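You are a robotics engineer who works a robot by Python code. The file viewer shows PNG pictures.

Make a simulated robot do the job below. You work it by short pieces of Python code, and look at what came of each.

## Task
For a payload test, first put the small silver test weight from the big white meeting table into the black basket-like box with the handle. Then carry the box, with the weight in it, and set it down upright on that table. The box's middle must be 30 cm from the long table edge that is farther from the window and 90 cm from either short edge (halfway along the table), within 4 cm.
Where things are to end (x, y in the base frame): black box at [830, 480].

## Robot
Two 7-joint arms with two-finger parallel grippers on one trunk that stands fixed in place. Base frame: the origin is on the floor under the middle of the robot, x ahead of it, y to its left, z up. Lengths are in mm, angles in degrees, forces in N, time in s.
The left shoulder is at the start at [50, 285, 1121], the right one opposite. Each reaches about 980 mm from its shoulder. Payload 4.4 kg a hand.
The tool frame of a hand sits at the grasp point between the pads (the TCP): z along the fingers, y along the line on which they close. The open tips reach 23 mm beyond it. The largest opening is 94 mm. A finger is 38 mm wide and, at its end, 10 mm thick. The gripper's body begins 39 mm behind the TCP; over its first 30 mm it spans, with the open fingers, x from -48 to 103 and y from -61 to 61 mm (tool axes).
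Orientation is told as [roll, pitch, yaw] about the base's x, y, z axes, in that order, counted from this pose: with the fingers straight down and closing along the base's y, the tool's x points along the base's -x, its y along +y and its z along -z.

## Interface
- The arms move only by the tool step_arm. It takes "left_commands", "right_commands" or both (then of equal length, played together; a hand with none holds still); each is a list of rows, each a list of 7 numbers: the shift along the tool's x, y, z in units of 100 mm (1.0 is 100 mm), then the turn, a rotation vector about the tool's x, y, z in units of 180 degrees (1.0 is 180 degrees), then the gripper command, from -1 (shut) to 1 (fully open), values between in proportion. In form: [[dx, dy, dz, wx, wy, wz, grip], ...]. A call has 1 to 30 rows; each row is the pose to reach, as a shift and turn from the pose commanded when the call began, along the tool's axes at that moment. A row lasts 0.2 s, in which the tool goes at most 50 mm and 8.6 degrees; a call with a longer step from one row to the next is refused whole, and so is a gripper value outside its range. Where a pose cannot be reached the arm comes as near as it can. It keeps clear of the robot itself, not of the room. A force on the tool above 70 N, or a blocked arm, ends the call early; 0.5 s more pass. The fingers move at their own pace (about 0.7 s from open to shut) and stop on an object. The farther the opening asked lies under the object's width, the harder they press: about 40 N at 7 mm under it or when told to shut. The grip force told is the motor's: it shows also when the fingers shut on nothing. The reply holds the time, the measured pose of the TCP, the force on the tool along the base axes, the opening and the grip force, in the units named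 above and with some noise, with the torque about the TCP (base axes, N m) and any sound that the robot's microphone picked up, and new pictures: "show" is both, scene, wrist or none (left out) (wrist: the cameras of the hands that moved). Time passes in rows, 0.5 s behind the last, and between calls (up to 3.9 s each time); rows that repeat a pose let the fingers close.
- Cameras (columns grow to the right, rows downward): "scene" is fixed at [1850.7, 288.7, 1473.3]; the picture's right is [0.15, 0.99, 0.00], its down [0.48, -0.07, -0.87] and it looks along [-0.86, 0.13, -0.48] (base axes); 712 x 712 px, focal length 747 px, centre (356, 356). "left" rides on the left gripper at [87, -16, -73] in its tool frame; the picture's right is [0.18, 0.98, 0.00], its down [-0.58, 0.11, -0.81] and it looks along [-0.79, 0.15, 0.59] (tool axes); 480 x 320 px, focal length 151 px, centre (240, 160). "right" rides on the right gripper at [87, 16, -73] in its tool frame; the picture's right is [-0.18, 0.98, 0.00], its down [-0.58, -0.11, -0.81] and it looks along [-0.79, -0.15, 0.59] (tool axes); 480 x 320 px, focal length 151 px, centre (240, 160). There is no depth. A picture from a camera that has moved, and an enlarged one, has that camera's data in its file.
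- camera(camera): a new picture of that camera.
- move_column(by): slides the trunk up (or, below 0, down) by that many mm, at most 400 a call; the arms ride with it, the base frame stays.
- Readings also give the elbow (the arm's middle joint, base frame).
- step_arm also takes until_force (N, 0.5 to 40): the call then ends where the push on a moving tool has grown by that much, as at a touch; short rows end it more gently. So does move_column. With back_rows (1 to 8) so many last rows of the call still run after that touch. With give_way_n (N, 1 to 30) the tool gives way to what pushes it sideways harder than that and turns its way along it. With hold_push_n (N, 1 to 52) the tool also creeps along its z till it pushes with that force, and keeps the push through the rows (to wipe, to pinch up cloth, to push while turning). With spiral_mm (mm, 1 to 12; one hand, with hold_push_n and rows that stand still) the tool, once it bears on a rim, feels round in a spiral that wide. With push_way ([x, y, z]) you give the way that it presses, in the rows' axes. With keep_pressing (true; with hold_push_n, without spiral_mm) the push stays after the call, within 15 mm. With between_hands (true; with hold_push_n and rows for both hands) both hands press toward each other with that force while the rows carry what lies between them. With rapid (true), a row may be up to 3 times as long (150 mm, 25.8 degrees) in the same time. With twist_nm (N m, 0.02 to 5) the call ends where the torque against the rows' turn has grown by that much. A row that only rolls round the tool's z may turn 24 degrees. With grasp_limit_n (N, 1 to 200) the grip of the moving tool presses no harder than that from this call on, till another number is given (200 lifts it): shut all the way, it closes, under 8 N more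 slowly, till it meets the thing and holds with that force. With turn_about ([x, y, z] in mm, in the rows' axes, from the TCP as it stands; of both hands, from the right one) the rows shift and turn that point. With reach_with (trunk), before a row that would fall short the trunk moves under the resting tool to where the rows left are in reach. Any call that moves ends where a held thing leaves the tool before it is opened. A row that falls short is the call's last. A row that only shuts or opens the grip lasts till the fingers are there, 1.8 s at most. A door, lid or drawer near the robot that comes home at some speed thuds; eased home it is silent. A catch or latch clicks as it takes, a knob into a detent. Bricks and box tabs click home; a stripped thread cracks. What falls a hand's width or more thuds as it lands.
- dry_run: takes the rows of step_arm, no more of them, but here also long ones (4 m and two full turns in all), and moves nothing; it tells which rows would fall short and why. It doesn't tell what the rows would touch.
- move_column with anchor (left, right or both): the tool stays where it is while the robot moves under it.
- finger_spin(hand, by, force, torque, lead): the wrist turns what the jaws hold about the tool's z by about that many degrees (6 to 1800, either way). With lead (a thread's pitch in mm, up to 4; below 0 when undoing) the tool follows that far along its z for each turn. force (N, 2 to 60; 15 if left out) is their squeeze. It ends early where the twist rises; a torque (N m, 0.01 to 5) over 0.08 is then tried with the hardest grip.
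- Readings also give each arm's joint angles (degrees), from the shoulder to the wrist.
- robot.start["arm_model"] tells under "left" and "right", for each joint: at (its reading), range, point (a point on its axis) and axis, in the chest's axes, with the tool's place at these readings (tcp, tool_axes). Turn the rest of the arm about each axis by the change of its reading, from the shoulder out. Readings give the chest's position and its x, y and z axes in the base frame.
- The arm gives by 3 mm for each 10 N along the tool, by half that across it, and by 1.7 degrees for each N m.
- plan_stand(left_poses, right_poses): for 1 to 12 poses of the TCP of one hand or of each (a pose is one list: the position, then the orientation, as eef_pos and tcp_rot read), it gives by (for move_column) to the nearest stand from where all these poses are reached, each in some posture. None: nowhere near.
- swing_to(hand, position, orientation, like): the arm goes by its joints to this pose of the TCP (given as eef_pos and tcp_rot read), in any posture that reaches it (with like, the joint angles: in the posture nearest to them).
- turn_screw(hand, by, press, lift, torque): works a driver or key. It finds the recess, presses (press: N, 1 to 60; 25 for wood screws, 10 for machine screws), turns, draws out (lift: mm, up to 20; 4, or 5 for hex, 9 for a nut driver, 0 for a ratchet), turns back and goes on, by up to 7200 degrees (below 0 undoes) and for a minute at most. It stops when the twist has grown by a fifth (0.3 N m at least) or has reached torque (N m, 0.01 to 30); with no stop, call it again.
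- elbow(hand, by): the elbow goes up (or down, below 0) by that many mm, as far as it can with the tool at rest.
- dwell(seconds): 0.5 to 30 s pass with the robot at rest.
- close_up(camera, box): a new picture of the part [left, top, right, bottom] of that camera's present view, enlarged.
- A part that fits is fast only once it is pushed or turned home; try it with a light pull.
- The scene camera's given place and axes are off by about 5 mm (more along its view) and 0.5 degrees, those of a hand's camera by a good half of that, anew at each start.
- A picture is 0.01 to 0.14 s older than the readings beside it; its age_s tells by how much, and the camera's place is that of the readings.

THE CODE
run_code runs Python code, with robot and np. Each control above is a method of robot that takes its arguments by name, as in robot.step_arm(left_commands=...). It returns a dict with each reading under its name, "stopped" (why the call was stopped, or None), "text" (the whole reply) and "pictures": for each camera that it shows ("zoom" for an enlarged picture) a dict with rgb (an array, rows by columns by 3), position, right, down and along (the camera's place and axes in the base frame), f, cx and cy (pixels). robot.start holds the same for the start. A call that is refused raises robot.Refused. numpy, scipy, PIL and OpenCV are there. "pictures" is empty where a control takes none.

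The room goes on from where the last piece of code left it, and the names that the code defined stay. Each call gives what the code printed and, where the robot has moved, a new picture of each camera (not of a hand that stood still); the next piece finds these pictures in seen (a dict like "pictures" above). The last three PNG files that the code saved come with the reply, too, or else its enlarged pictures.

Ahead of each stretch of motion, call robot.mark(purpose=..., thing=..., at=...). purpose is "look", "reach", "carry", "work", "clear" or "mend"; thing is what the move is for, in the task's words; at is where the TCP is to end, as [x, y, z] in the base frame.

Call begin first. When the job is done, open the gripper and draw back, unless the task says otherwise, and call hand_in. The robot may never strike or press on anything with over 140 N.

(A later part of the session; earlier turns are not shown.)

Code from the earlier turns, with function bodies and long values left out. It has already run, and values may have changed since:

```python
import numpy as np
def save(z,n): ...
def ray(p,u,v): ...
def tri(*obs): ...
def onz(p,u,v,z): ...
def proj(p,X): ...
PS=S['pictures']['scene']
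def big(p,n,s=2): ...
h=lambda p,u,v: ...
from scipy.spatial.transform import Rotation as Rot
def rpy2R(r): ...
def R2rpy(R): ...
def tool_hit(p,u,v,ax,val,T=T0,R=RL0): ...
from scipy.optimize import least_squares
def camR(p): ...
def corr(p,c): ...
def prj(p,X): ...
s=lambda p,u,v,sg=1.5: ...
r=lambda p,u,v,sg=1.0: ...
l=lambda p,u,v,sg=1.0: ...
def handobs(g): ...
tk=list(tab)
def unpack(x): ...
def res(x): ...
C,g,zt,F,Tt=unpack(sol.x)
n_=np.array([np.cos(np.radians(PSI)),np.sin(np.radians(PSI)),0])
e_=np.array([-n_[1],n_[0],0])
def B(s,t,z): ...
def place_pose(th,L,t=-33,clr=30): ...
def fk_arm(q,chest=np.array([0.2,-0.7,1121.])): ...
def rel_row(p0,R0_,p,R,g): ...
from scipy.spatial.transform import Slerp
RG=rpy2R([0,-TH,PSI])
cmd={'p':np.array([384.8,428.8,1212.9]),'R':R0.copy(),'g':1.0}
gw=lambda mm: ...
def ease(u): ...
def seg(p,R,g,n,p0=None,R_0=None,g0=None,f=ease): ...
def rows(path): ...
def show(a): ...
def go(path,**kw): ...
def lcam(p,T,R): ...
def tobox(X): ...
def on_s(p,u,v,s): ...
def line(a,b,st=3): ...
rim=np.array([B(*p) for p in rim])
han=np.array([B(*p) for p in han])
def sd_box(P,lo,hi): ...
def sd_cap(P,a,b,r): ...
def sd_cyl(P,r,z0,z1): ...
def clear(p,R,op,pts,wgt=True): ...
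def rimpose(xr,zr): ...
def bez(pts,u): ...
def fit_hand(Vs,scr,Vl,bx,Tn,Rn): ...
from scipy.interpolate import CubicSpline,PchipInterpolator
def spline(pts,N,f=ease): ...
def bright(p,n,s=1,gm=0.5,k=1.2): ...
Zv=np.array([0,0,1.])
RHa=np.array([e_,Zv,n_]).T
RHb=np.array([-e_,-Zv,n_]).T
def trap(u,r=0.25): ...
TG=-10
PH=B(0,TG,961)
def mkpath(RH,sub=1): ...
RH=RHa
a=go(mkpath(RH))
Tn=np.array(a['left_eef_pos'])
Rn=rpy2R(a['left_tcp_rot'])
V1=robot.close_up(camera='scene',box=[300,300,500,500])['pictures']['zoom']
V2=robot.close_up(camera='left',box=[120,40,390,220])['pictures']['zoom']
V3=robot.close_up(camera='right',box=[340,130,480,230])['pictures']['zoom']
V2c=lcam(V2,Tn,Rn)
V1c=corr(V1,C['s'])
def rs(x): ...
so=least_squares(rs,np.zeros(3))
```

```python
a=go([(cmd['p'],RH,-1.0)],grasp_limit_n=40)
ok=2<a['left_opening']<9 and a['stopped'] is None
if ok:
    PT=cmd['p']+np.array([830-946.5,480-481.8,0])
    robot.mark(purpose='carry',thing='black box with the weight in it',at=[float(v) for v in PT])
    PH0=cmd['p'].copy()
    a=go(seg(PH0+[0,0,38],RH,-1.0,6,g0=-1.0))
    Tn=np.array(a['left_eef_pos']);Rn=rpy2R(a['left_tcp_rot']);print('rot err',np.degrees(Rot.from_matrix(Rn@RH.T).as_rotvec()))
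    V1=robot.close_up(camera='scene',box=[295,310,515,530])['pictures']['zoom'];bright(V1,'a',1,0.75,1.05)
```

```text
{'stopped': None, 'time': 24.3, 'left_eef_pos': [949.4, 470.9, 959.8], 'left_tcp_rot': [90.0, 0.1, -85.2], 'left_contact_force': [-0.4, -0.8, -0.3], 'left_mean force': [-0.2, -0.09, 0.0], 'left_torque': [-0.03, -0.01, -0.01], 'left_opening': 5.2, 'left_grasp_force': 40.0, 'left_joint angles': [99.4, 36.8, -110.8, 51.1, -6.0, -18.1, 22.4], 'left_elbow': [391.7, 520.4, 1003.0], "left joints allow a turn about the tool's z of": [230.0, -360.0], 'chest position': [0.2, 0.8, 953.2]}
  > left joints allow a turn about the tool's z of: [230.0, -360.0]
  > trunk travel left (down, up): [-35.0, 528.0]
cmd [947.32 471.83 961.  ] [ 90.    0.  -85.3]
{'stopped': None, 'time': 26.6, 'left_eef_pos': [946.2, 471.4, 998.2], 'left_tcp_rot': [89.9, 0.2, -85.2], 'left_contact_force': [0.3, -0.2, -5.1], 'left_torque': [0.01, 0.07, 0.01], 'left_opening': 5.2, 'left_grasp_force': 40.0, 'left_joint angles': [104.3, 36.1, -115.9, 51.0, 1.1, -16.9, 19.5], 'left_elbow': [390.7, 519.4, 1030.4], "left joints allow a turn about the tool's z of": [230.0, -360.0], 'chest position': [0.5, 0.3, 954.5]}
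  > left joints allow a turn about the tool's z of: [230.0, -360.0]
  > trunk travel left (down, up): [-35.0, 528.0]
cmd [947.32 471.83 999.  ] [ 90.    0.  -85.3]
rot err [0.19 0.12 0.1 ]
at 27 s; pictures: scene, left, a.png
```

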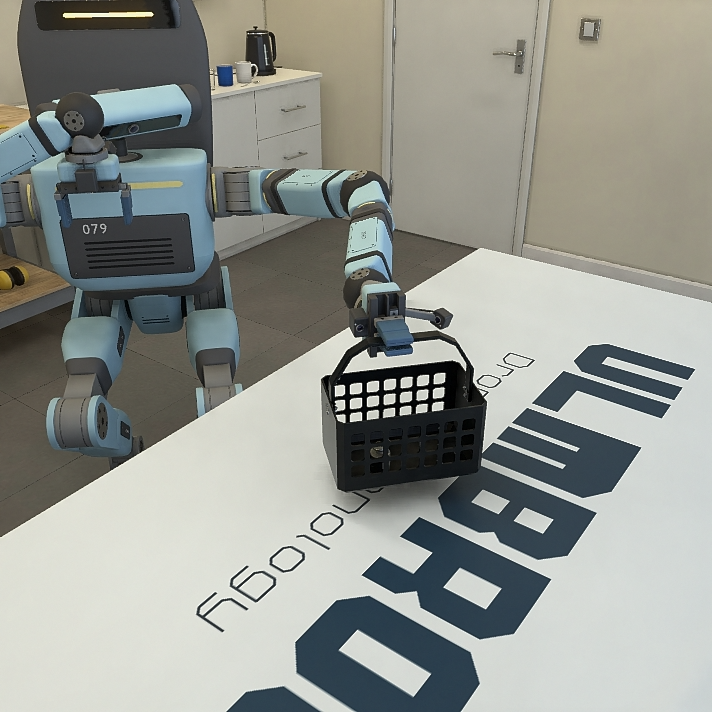

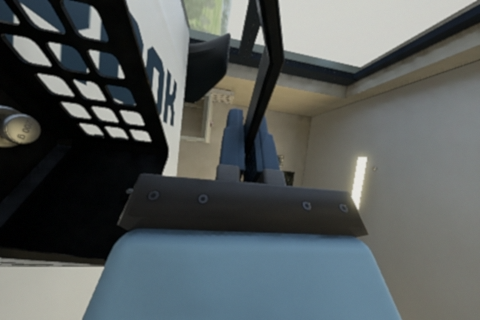

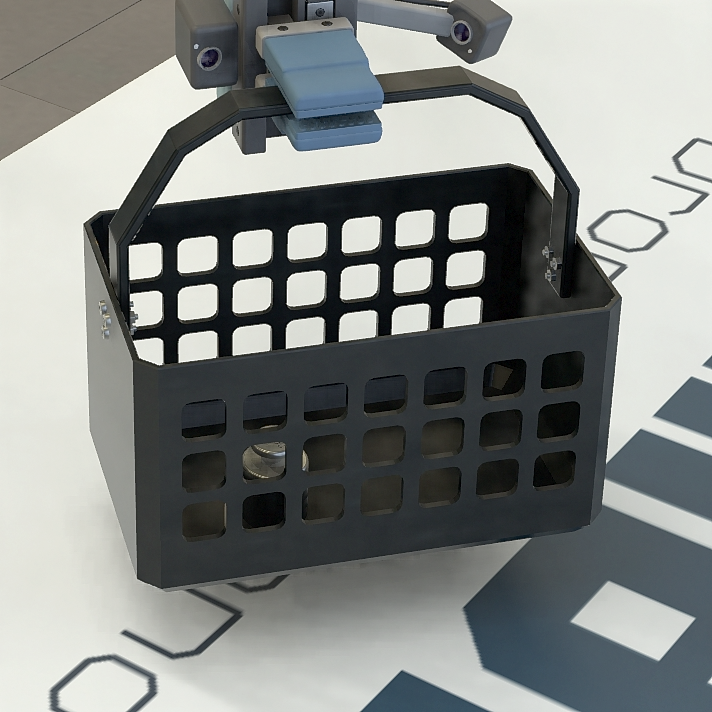

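```python
PSc=corr(PS,C['s'])
c1=onz(PSc,480,248,750.5)[:2];c2=dict(zip(tk,Tt))['tc']
u=(c2-c1)/np.linalg.norm(c2-c1);nn=np.array([-u[1],u[0]])
print(c1,c2,'length',np.linalg.norm(c2-c1),'goal from edges',(c1+c2)/2+300*nn,'edge pt',(onz(PSc,0,537,750.5)[:2]-c1)@nn)
goal=(c1+c2)/2+300*nn
if np.linalg.norm(goal-[830,480])<25:
    ctrl=[cmd['p'],cmd['p']+[-25,0,40],PT+[0,0,85],PT+[0,0,9]]
    N=13
    path=[(bez(ctrl,ease(i/N)),RH,-1.0) for i in range(1,N+1)]
    print(max(p[2] for p,_,_ in path)-PH0[2],robot.dry_run(left_commands=rows(path))['text'])
    a=go(path)
    if a['stopped'] is None:
        a=go(seg(PT+[0,0,-2.5],RH,-1.0,5,g0=-1.0,f=lambda u:u),until_force=3.5)
    V1=robot.close_up(camera='scene',box=[280,280,500,500])['pictures']['zoom'];bright(V1,'a',1,0.75,1.05)
```

```text
[-12.6 899.7] [1251.94 -364.75] length 1788.2704839353687 goal from edges [831.8  479.61] edge pt 2.777197215103353
67.3827302966638 every row is in reach
{'stopped': None, 'time': 29.7, 'left_eef_pos': [830.5, 471.9, 968.1], 'left_tcp_rot': [89.9, 0.2, -85.2], 'left_contact_force': [0.2, -0.4, -4.4], 'left_torque': [0.03, 0.04, 0.01], 'left_opening': 5.2, 'left_grasp_force': 40.2, 'left_joint angles': [109.6, 52.9, -118.2, 82.6, -3.6, -31.8, 19.7], 'left_elbow': [305.2, 608.5, 1039.0], "left joints allow a turn about the tool's z of": [220.0, -340.0], 'chest position': [0.8, -0.3, 956.0]}
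  > left joints allow a turn about the tool's z of: [220.0, -340.0]
  > trunk travel left (down, up): [-35.0, 528.0]
cmd [830.82 470.03 970.  ] [ 90.    0.  -85.3]
{'stopped': "stopped in row 5 (left hand): the force on the tool changed by as much as was asked; the commanded pose now lies on the row's line, as far along as the tool got", 'time': 31.3, 'left_eef_pos': [832.5, 469.6, 959.8], 'left_tcp_rot': [89.9, 0.0, -85.1], 'left_contact_force': [-0.5, 0.3, -3.1], 'left_torque': [-0.1, -0.05, 0.0], 'left_opening': 5.2, 'left_grasp_force': 39.6, 'left_joint angles': [108.2, 52.9, -117.3, 82.5, -5.0, -32.2, 20.6], 'left_elbow': [309.0, 609.3, 1030.4], "left joints allow a turn about the tool's z of": [220.0, -340.0], 'chest position': [0.6, -0.3, 955.9]}
  > left joints allow a turn about the tool's z of: [220.0, -340.0]
  > trunk travel left (down, up): [-36.0, 528.0]
  > stopped in row 5 (left hand): the force on the tool changed by as much as was asked; the commanded pose now lies on the row's line, as far along as the tool got
cmd [830.82 470.03 970.  ] [ 90.    0.  -85.3]
at 31 s; pictures: scene, left, a.png
```

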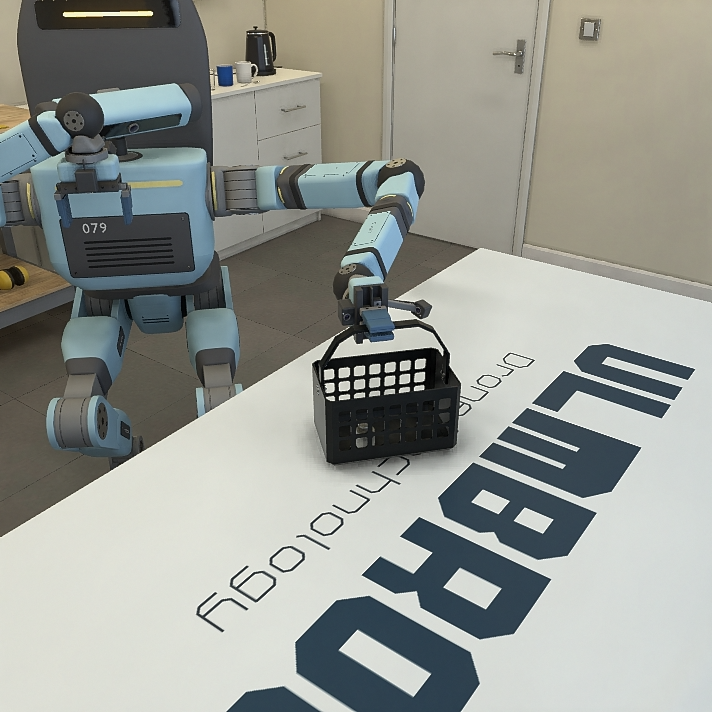

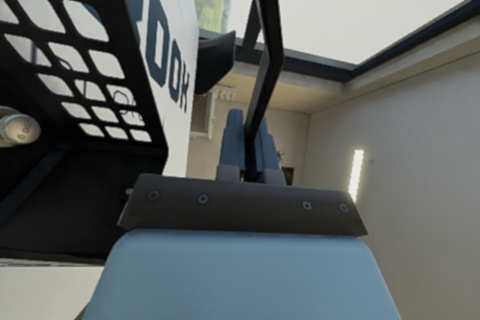

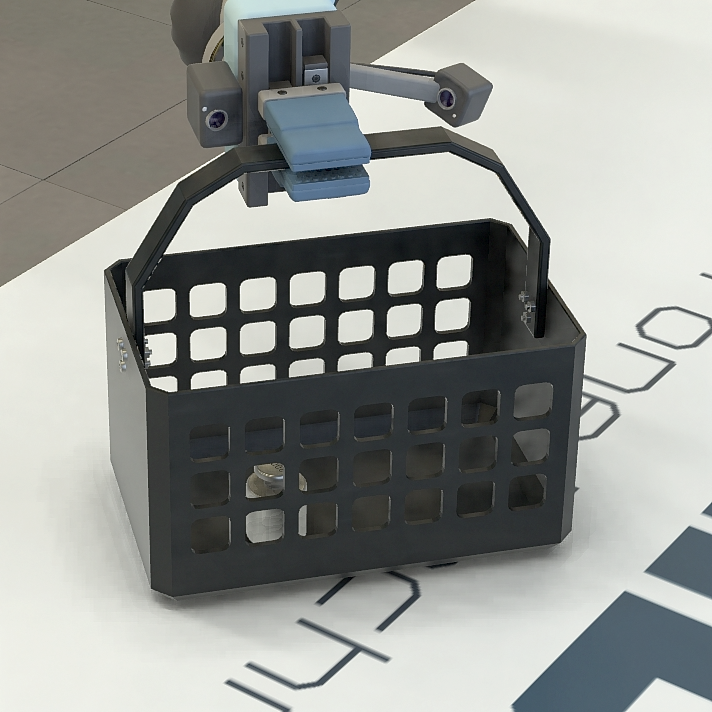

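```python
V1c=corr(V1,C['s'])
cs_=[onz(V1c,*uv,875.8) for uv in [(105,271),(116,260),(492,218),(512,224),(586,334),(574,346),(146,386),(168,393)]]
mid=np.mean(cs_,0);print('box middle',mid)
if np.linalg.norm(mid[:2]-[830,480])<15:
    cmd['p']=PT+np.array([0,0,0.0])
    PB=cmd['p']-135*n_+[0,0,55]
    robot.mark(purpose='clear',thing='black box',at=[float(v) for v in PB])
    p0=cmd['p'].copy()
    ctrl=[p0,p0-70*n_,p0-105*n_+[0,0,5],PB]
    path=[(p0+[0,0,-0.5],RH,gw(50))]*2+[(bez(ctrl,ease(i/8)),RH,gw(50+44*max(0,(i-3)/5))) for i in range(1,9)]
    print([(clear(p+[116.5,1.8,0],R,47*(g+1),np.r_[rim,han],False)) for p,R,g in path],robot.dry_run(left_commands=rows(path))['text'])
    a=go(path[:1])
    if a['left_opening']>40: a=go(path[2:])
    V1=robot.close_up(camera='scene',box=[280,280,500,500])['pictures']['zoom'];bright(V1,'a',1,0.75,1.05)
```

```text
box middle [829.17 480.36 875.8 ]
[('fing', 21.5), ('fing', 21.5), ('fing', 21.0), ('fing', 20.5), ('fing', 31.3), ('fing', 49.6), ('fing', 58.4), ('fing', 74.2), ('fing', 87.7), ('fing', 91.2)] every row is in reach
{'stopped': None, 'time': 32.7, 'left_eef_pos': [831.6, 469.9, 959.9], 'left_tcp_rot': [90.1, 0.0, -85.1], 'left_contact_force': [-0.1, -0.8, 0.2], 'left_torque': [-0.01, 0.0, 0.0], 'left_opening': 50.5, 'left_grasp_force': 0.0, 'left_joint angles': [108.0, 53.1, -117.1, 82.5, -5.4, -32.2, 20.8], 'left_elbow': [306.4, 611.3, 1030.8], "left joints allow a turn about the tool's z of": [220.0, -340.0], 'chest position': [0.4, -0.5, 956.0]}
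  > left joints allow a turn about the tool's z of: [220.0, -340.0]
  > trunk travel left (down, up): [-36.0, 528.0]
cmd [830.82 470.03 960.5 ] [ 90.    0.  -85.3]
{'stopped': None, 'time': 34.7, 'left_eef_pos': [698.4, 460.3, 1013.7], 'left_tcp_rot': [89.9, 0.0, -85.4], 'left_contact_force': [0.9, -0.2, 1.0], 'left_torque': [0.0, -0.01, 0.0], 'left_opening': 93.7, 'left_grasp_force': 0.0, 'left_joint angles': [121.0, 68.0, -119.9, 107.8, 5.7, -41.2, 6.2], 'left_elbow': [204.2, 667.6, 1040.1], "left joints allow a turn about the tool's z of": [190.0, -310.0], 'chest position': [-0.4, -0.7, 958.7]}
  > left joints allow a turn about the tool's z of: [190.0, -310.0]
  > trunk travel left (down, up): [-36.0, 528.0]
cmd [ 696.27  458.97 1016.  ] [ 90.    0.  -85.3]
at 35 s; pictures: scene, left, a.png
```

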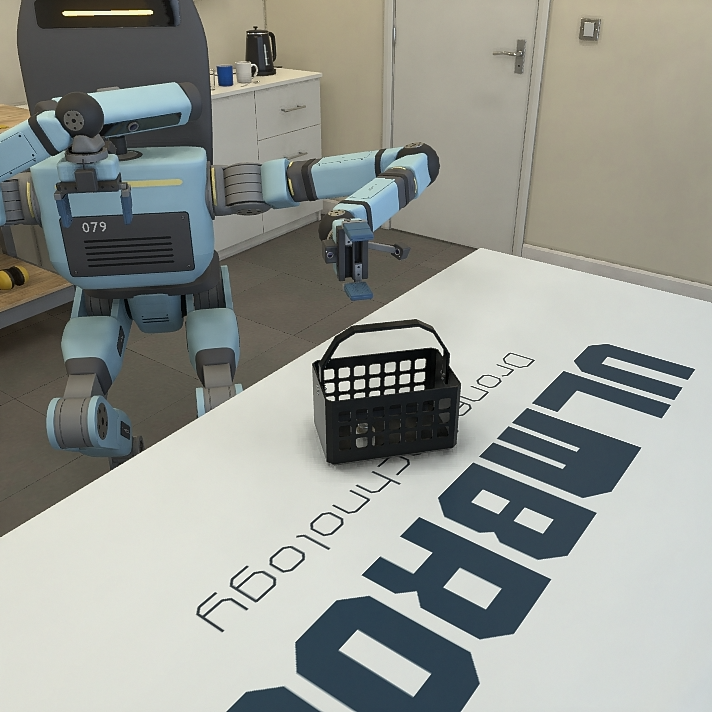

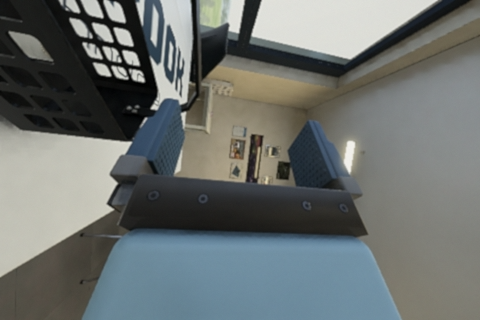

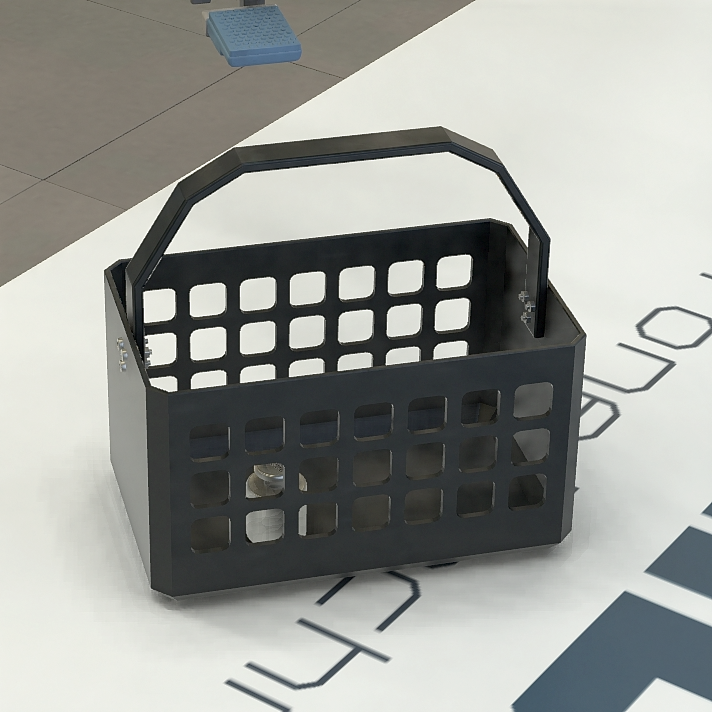

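Request:
hand_in()

```text
Handed in.
```

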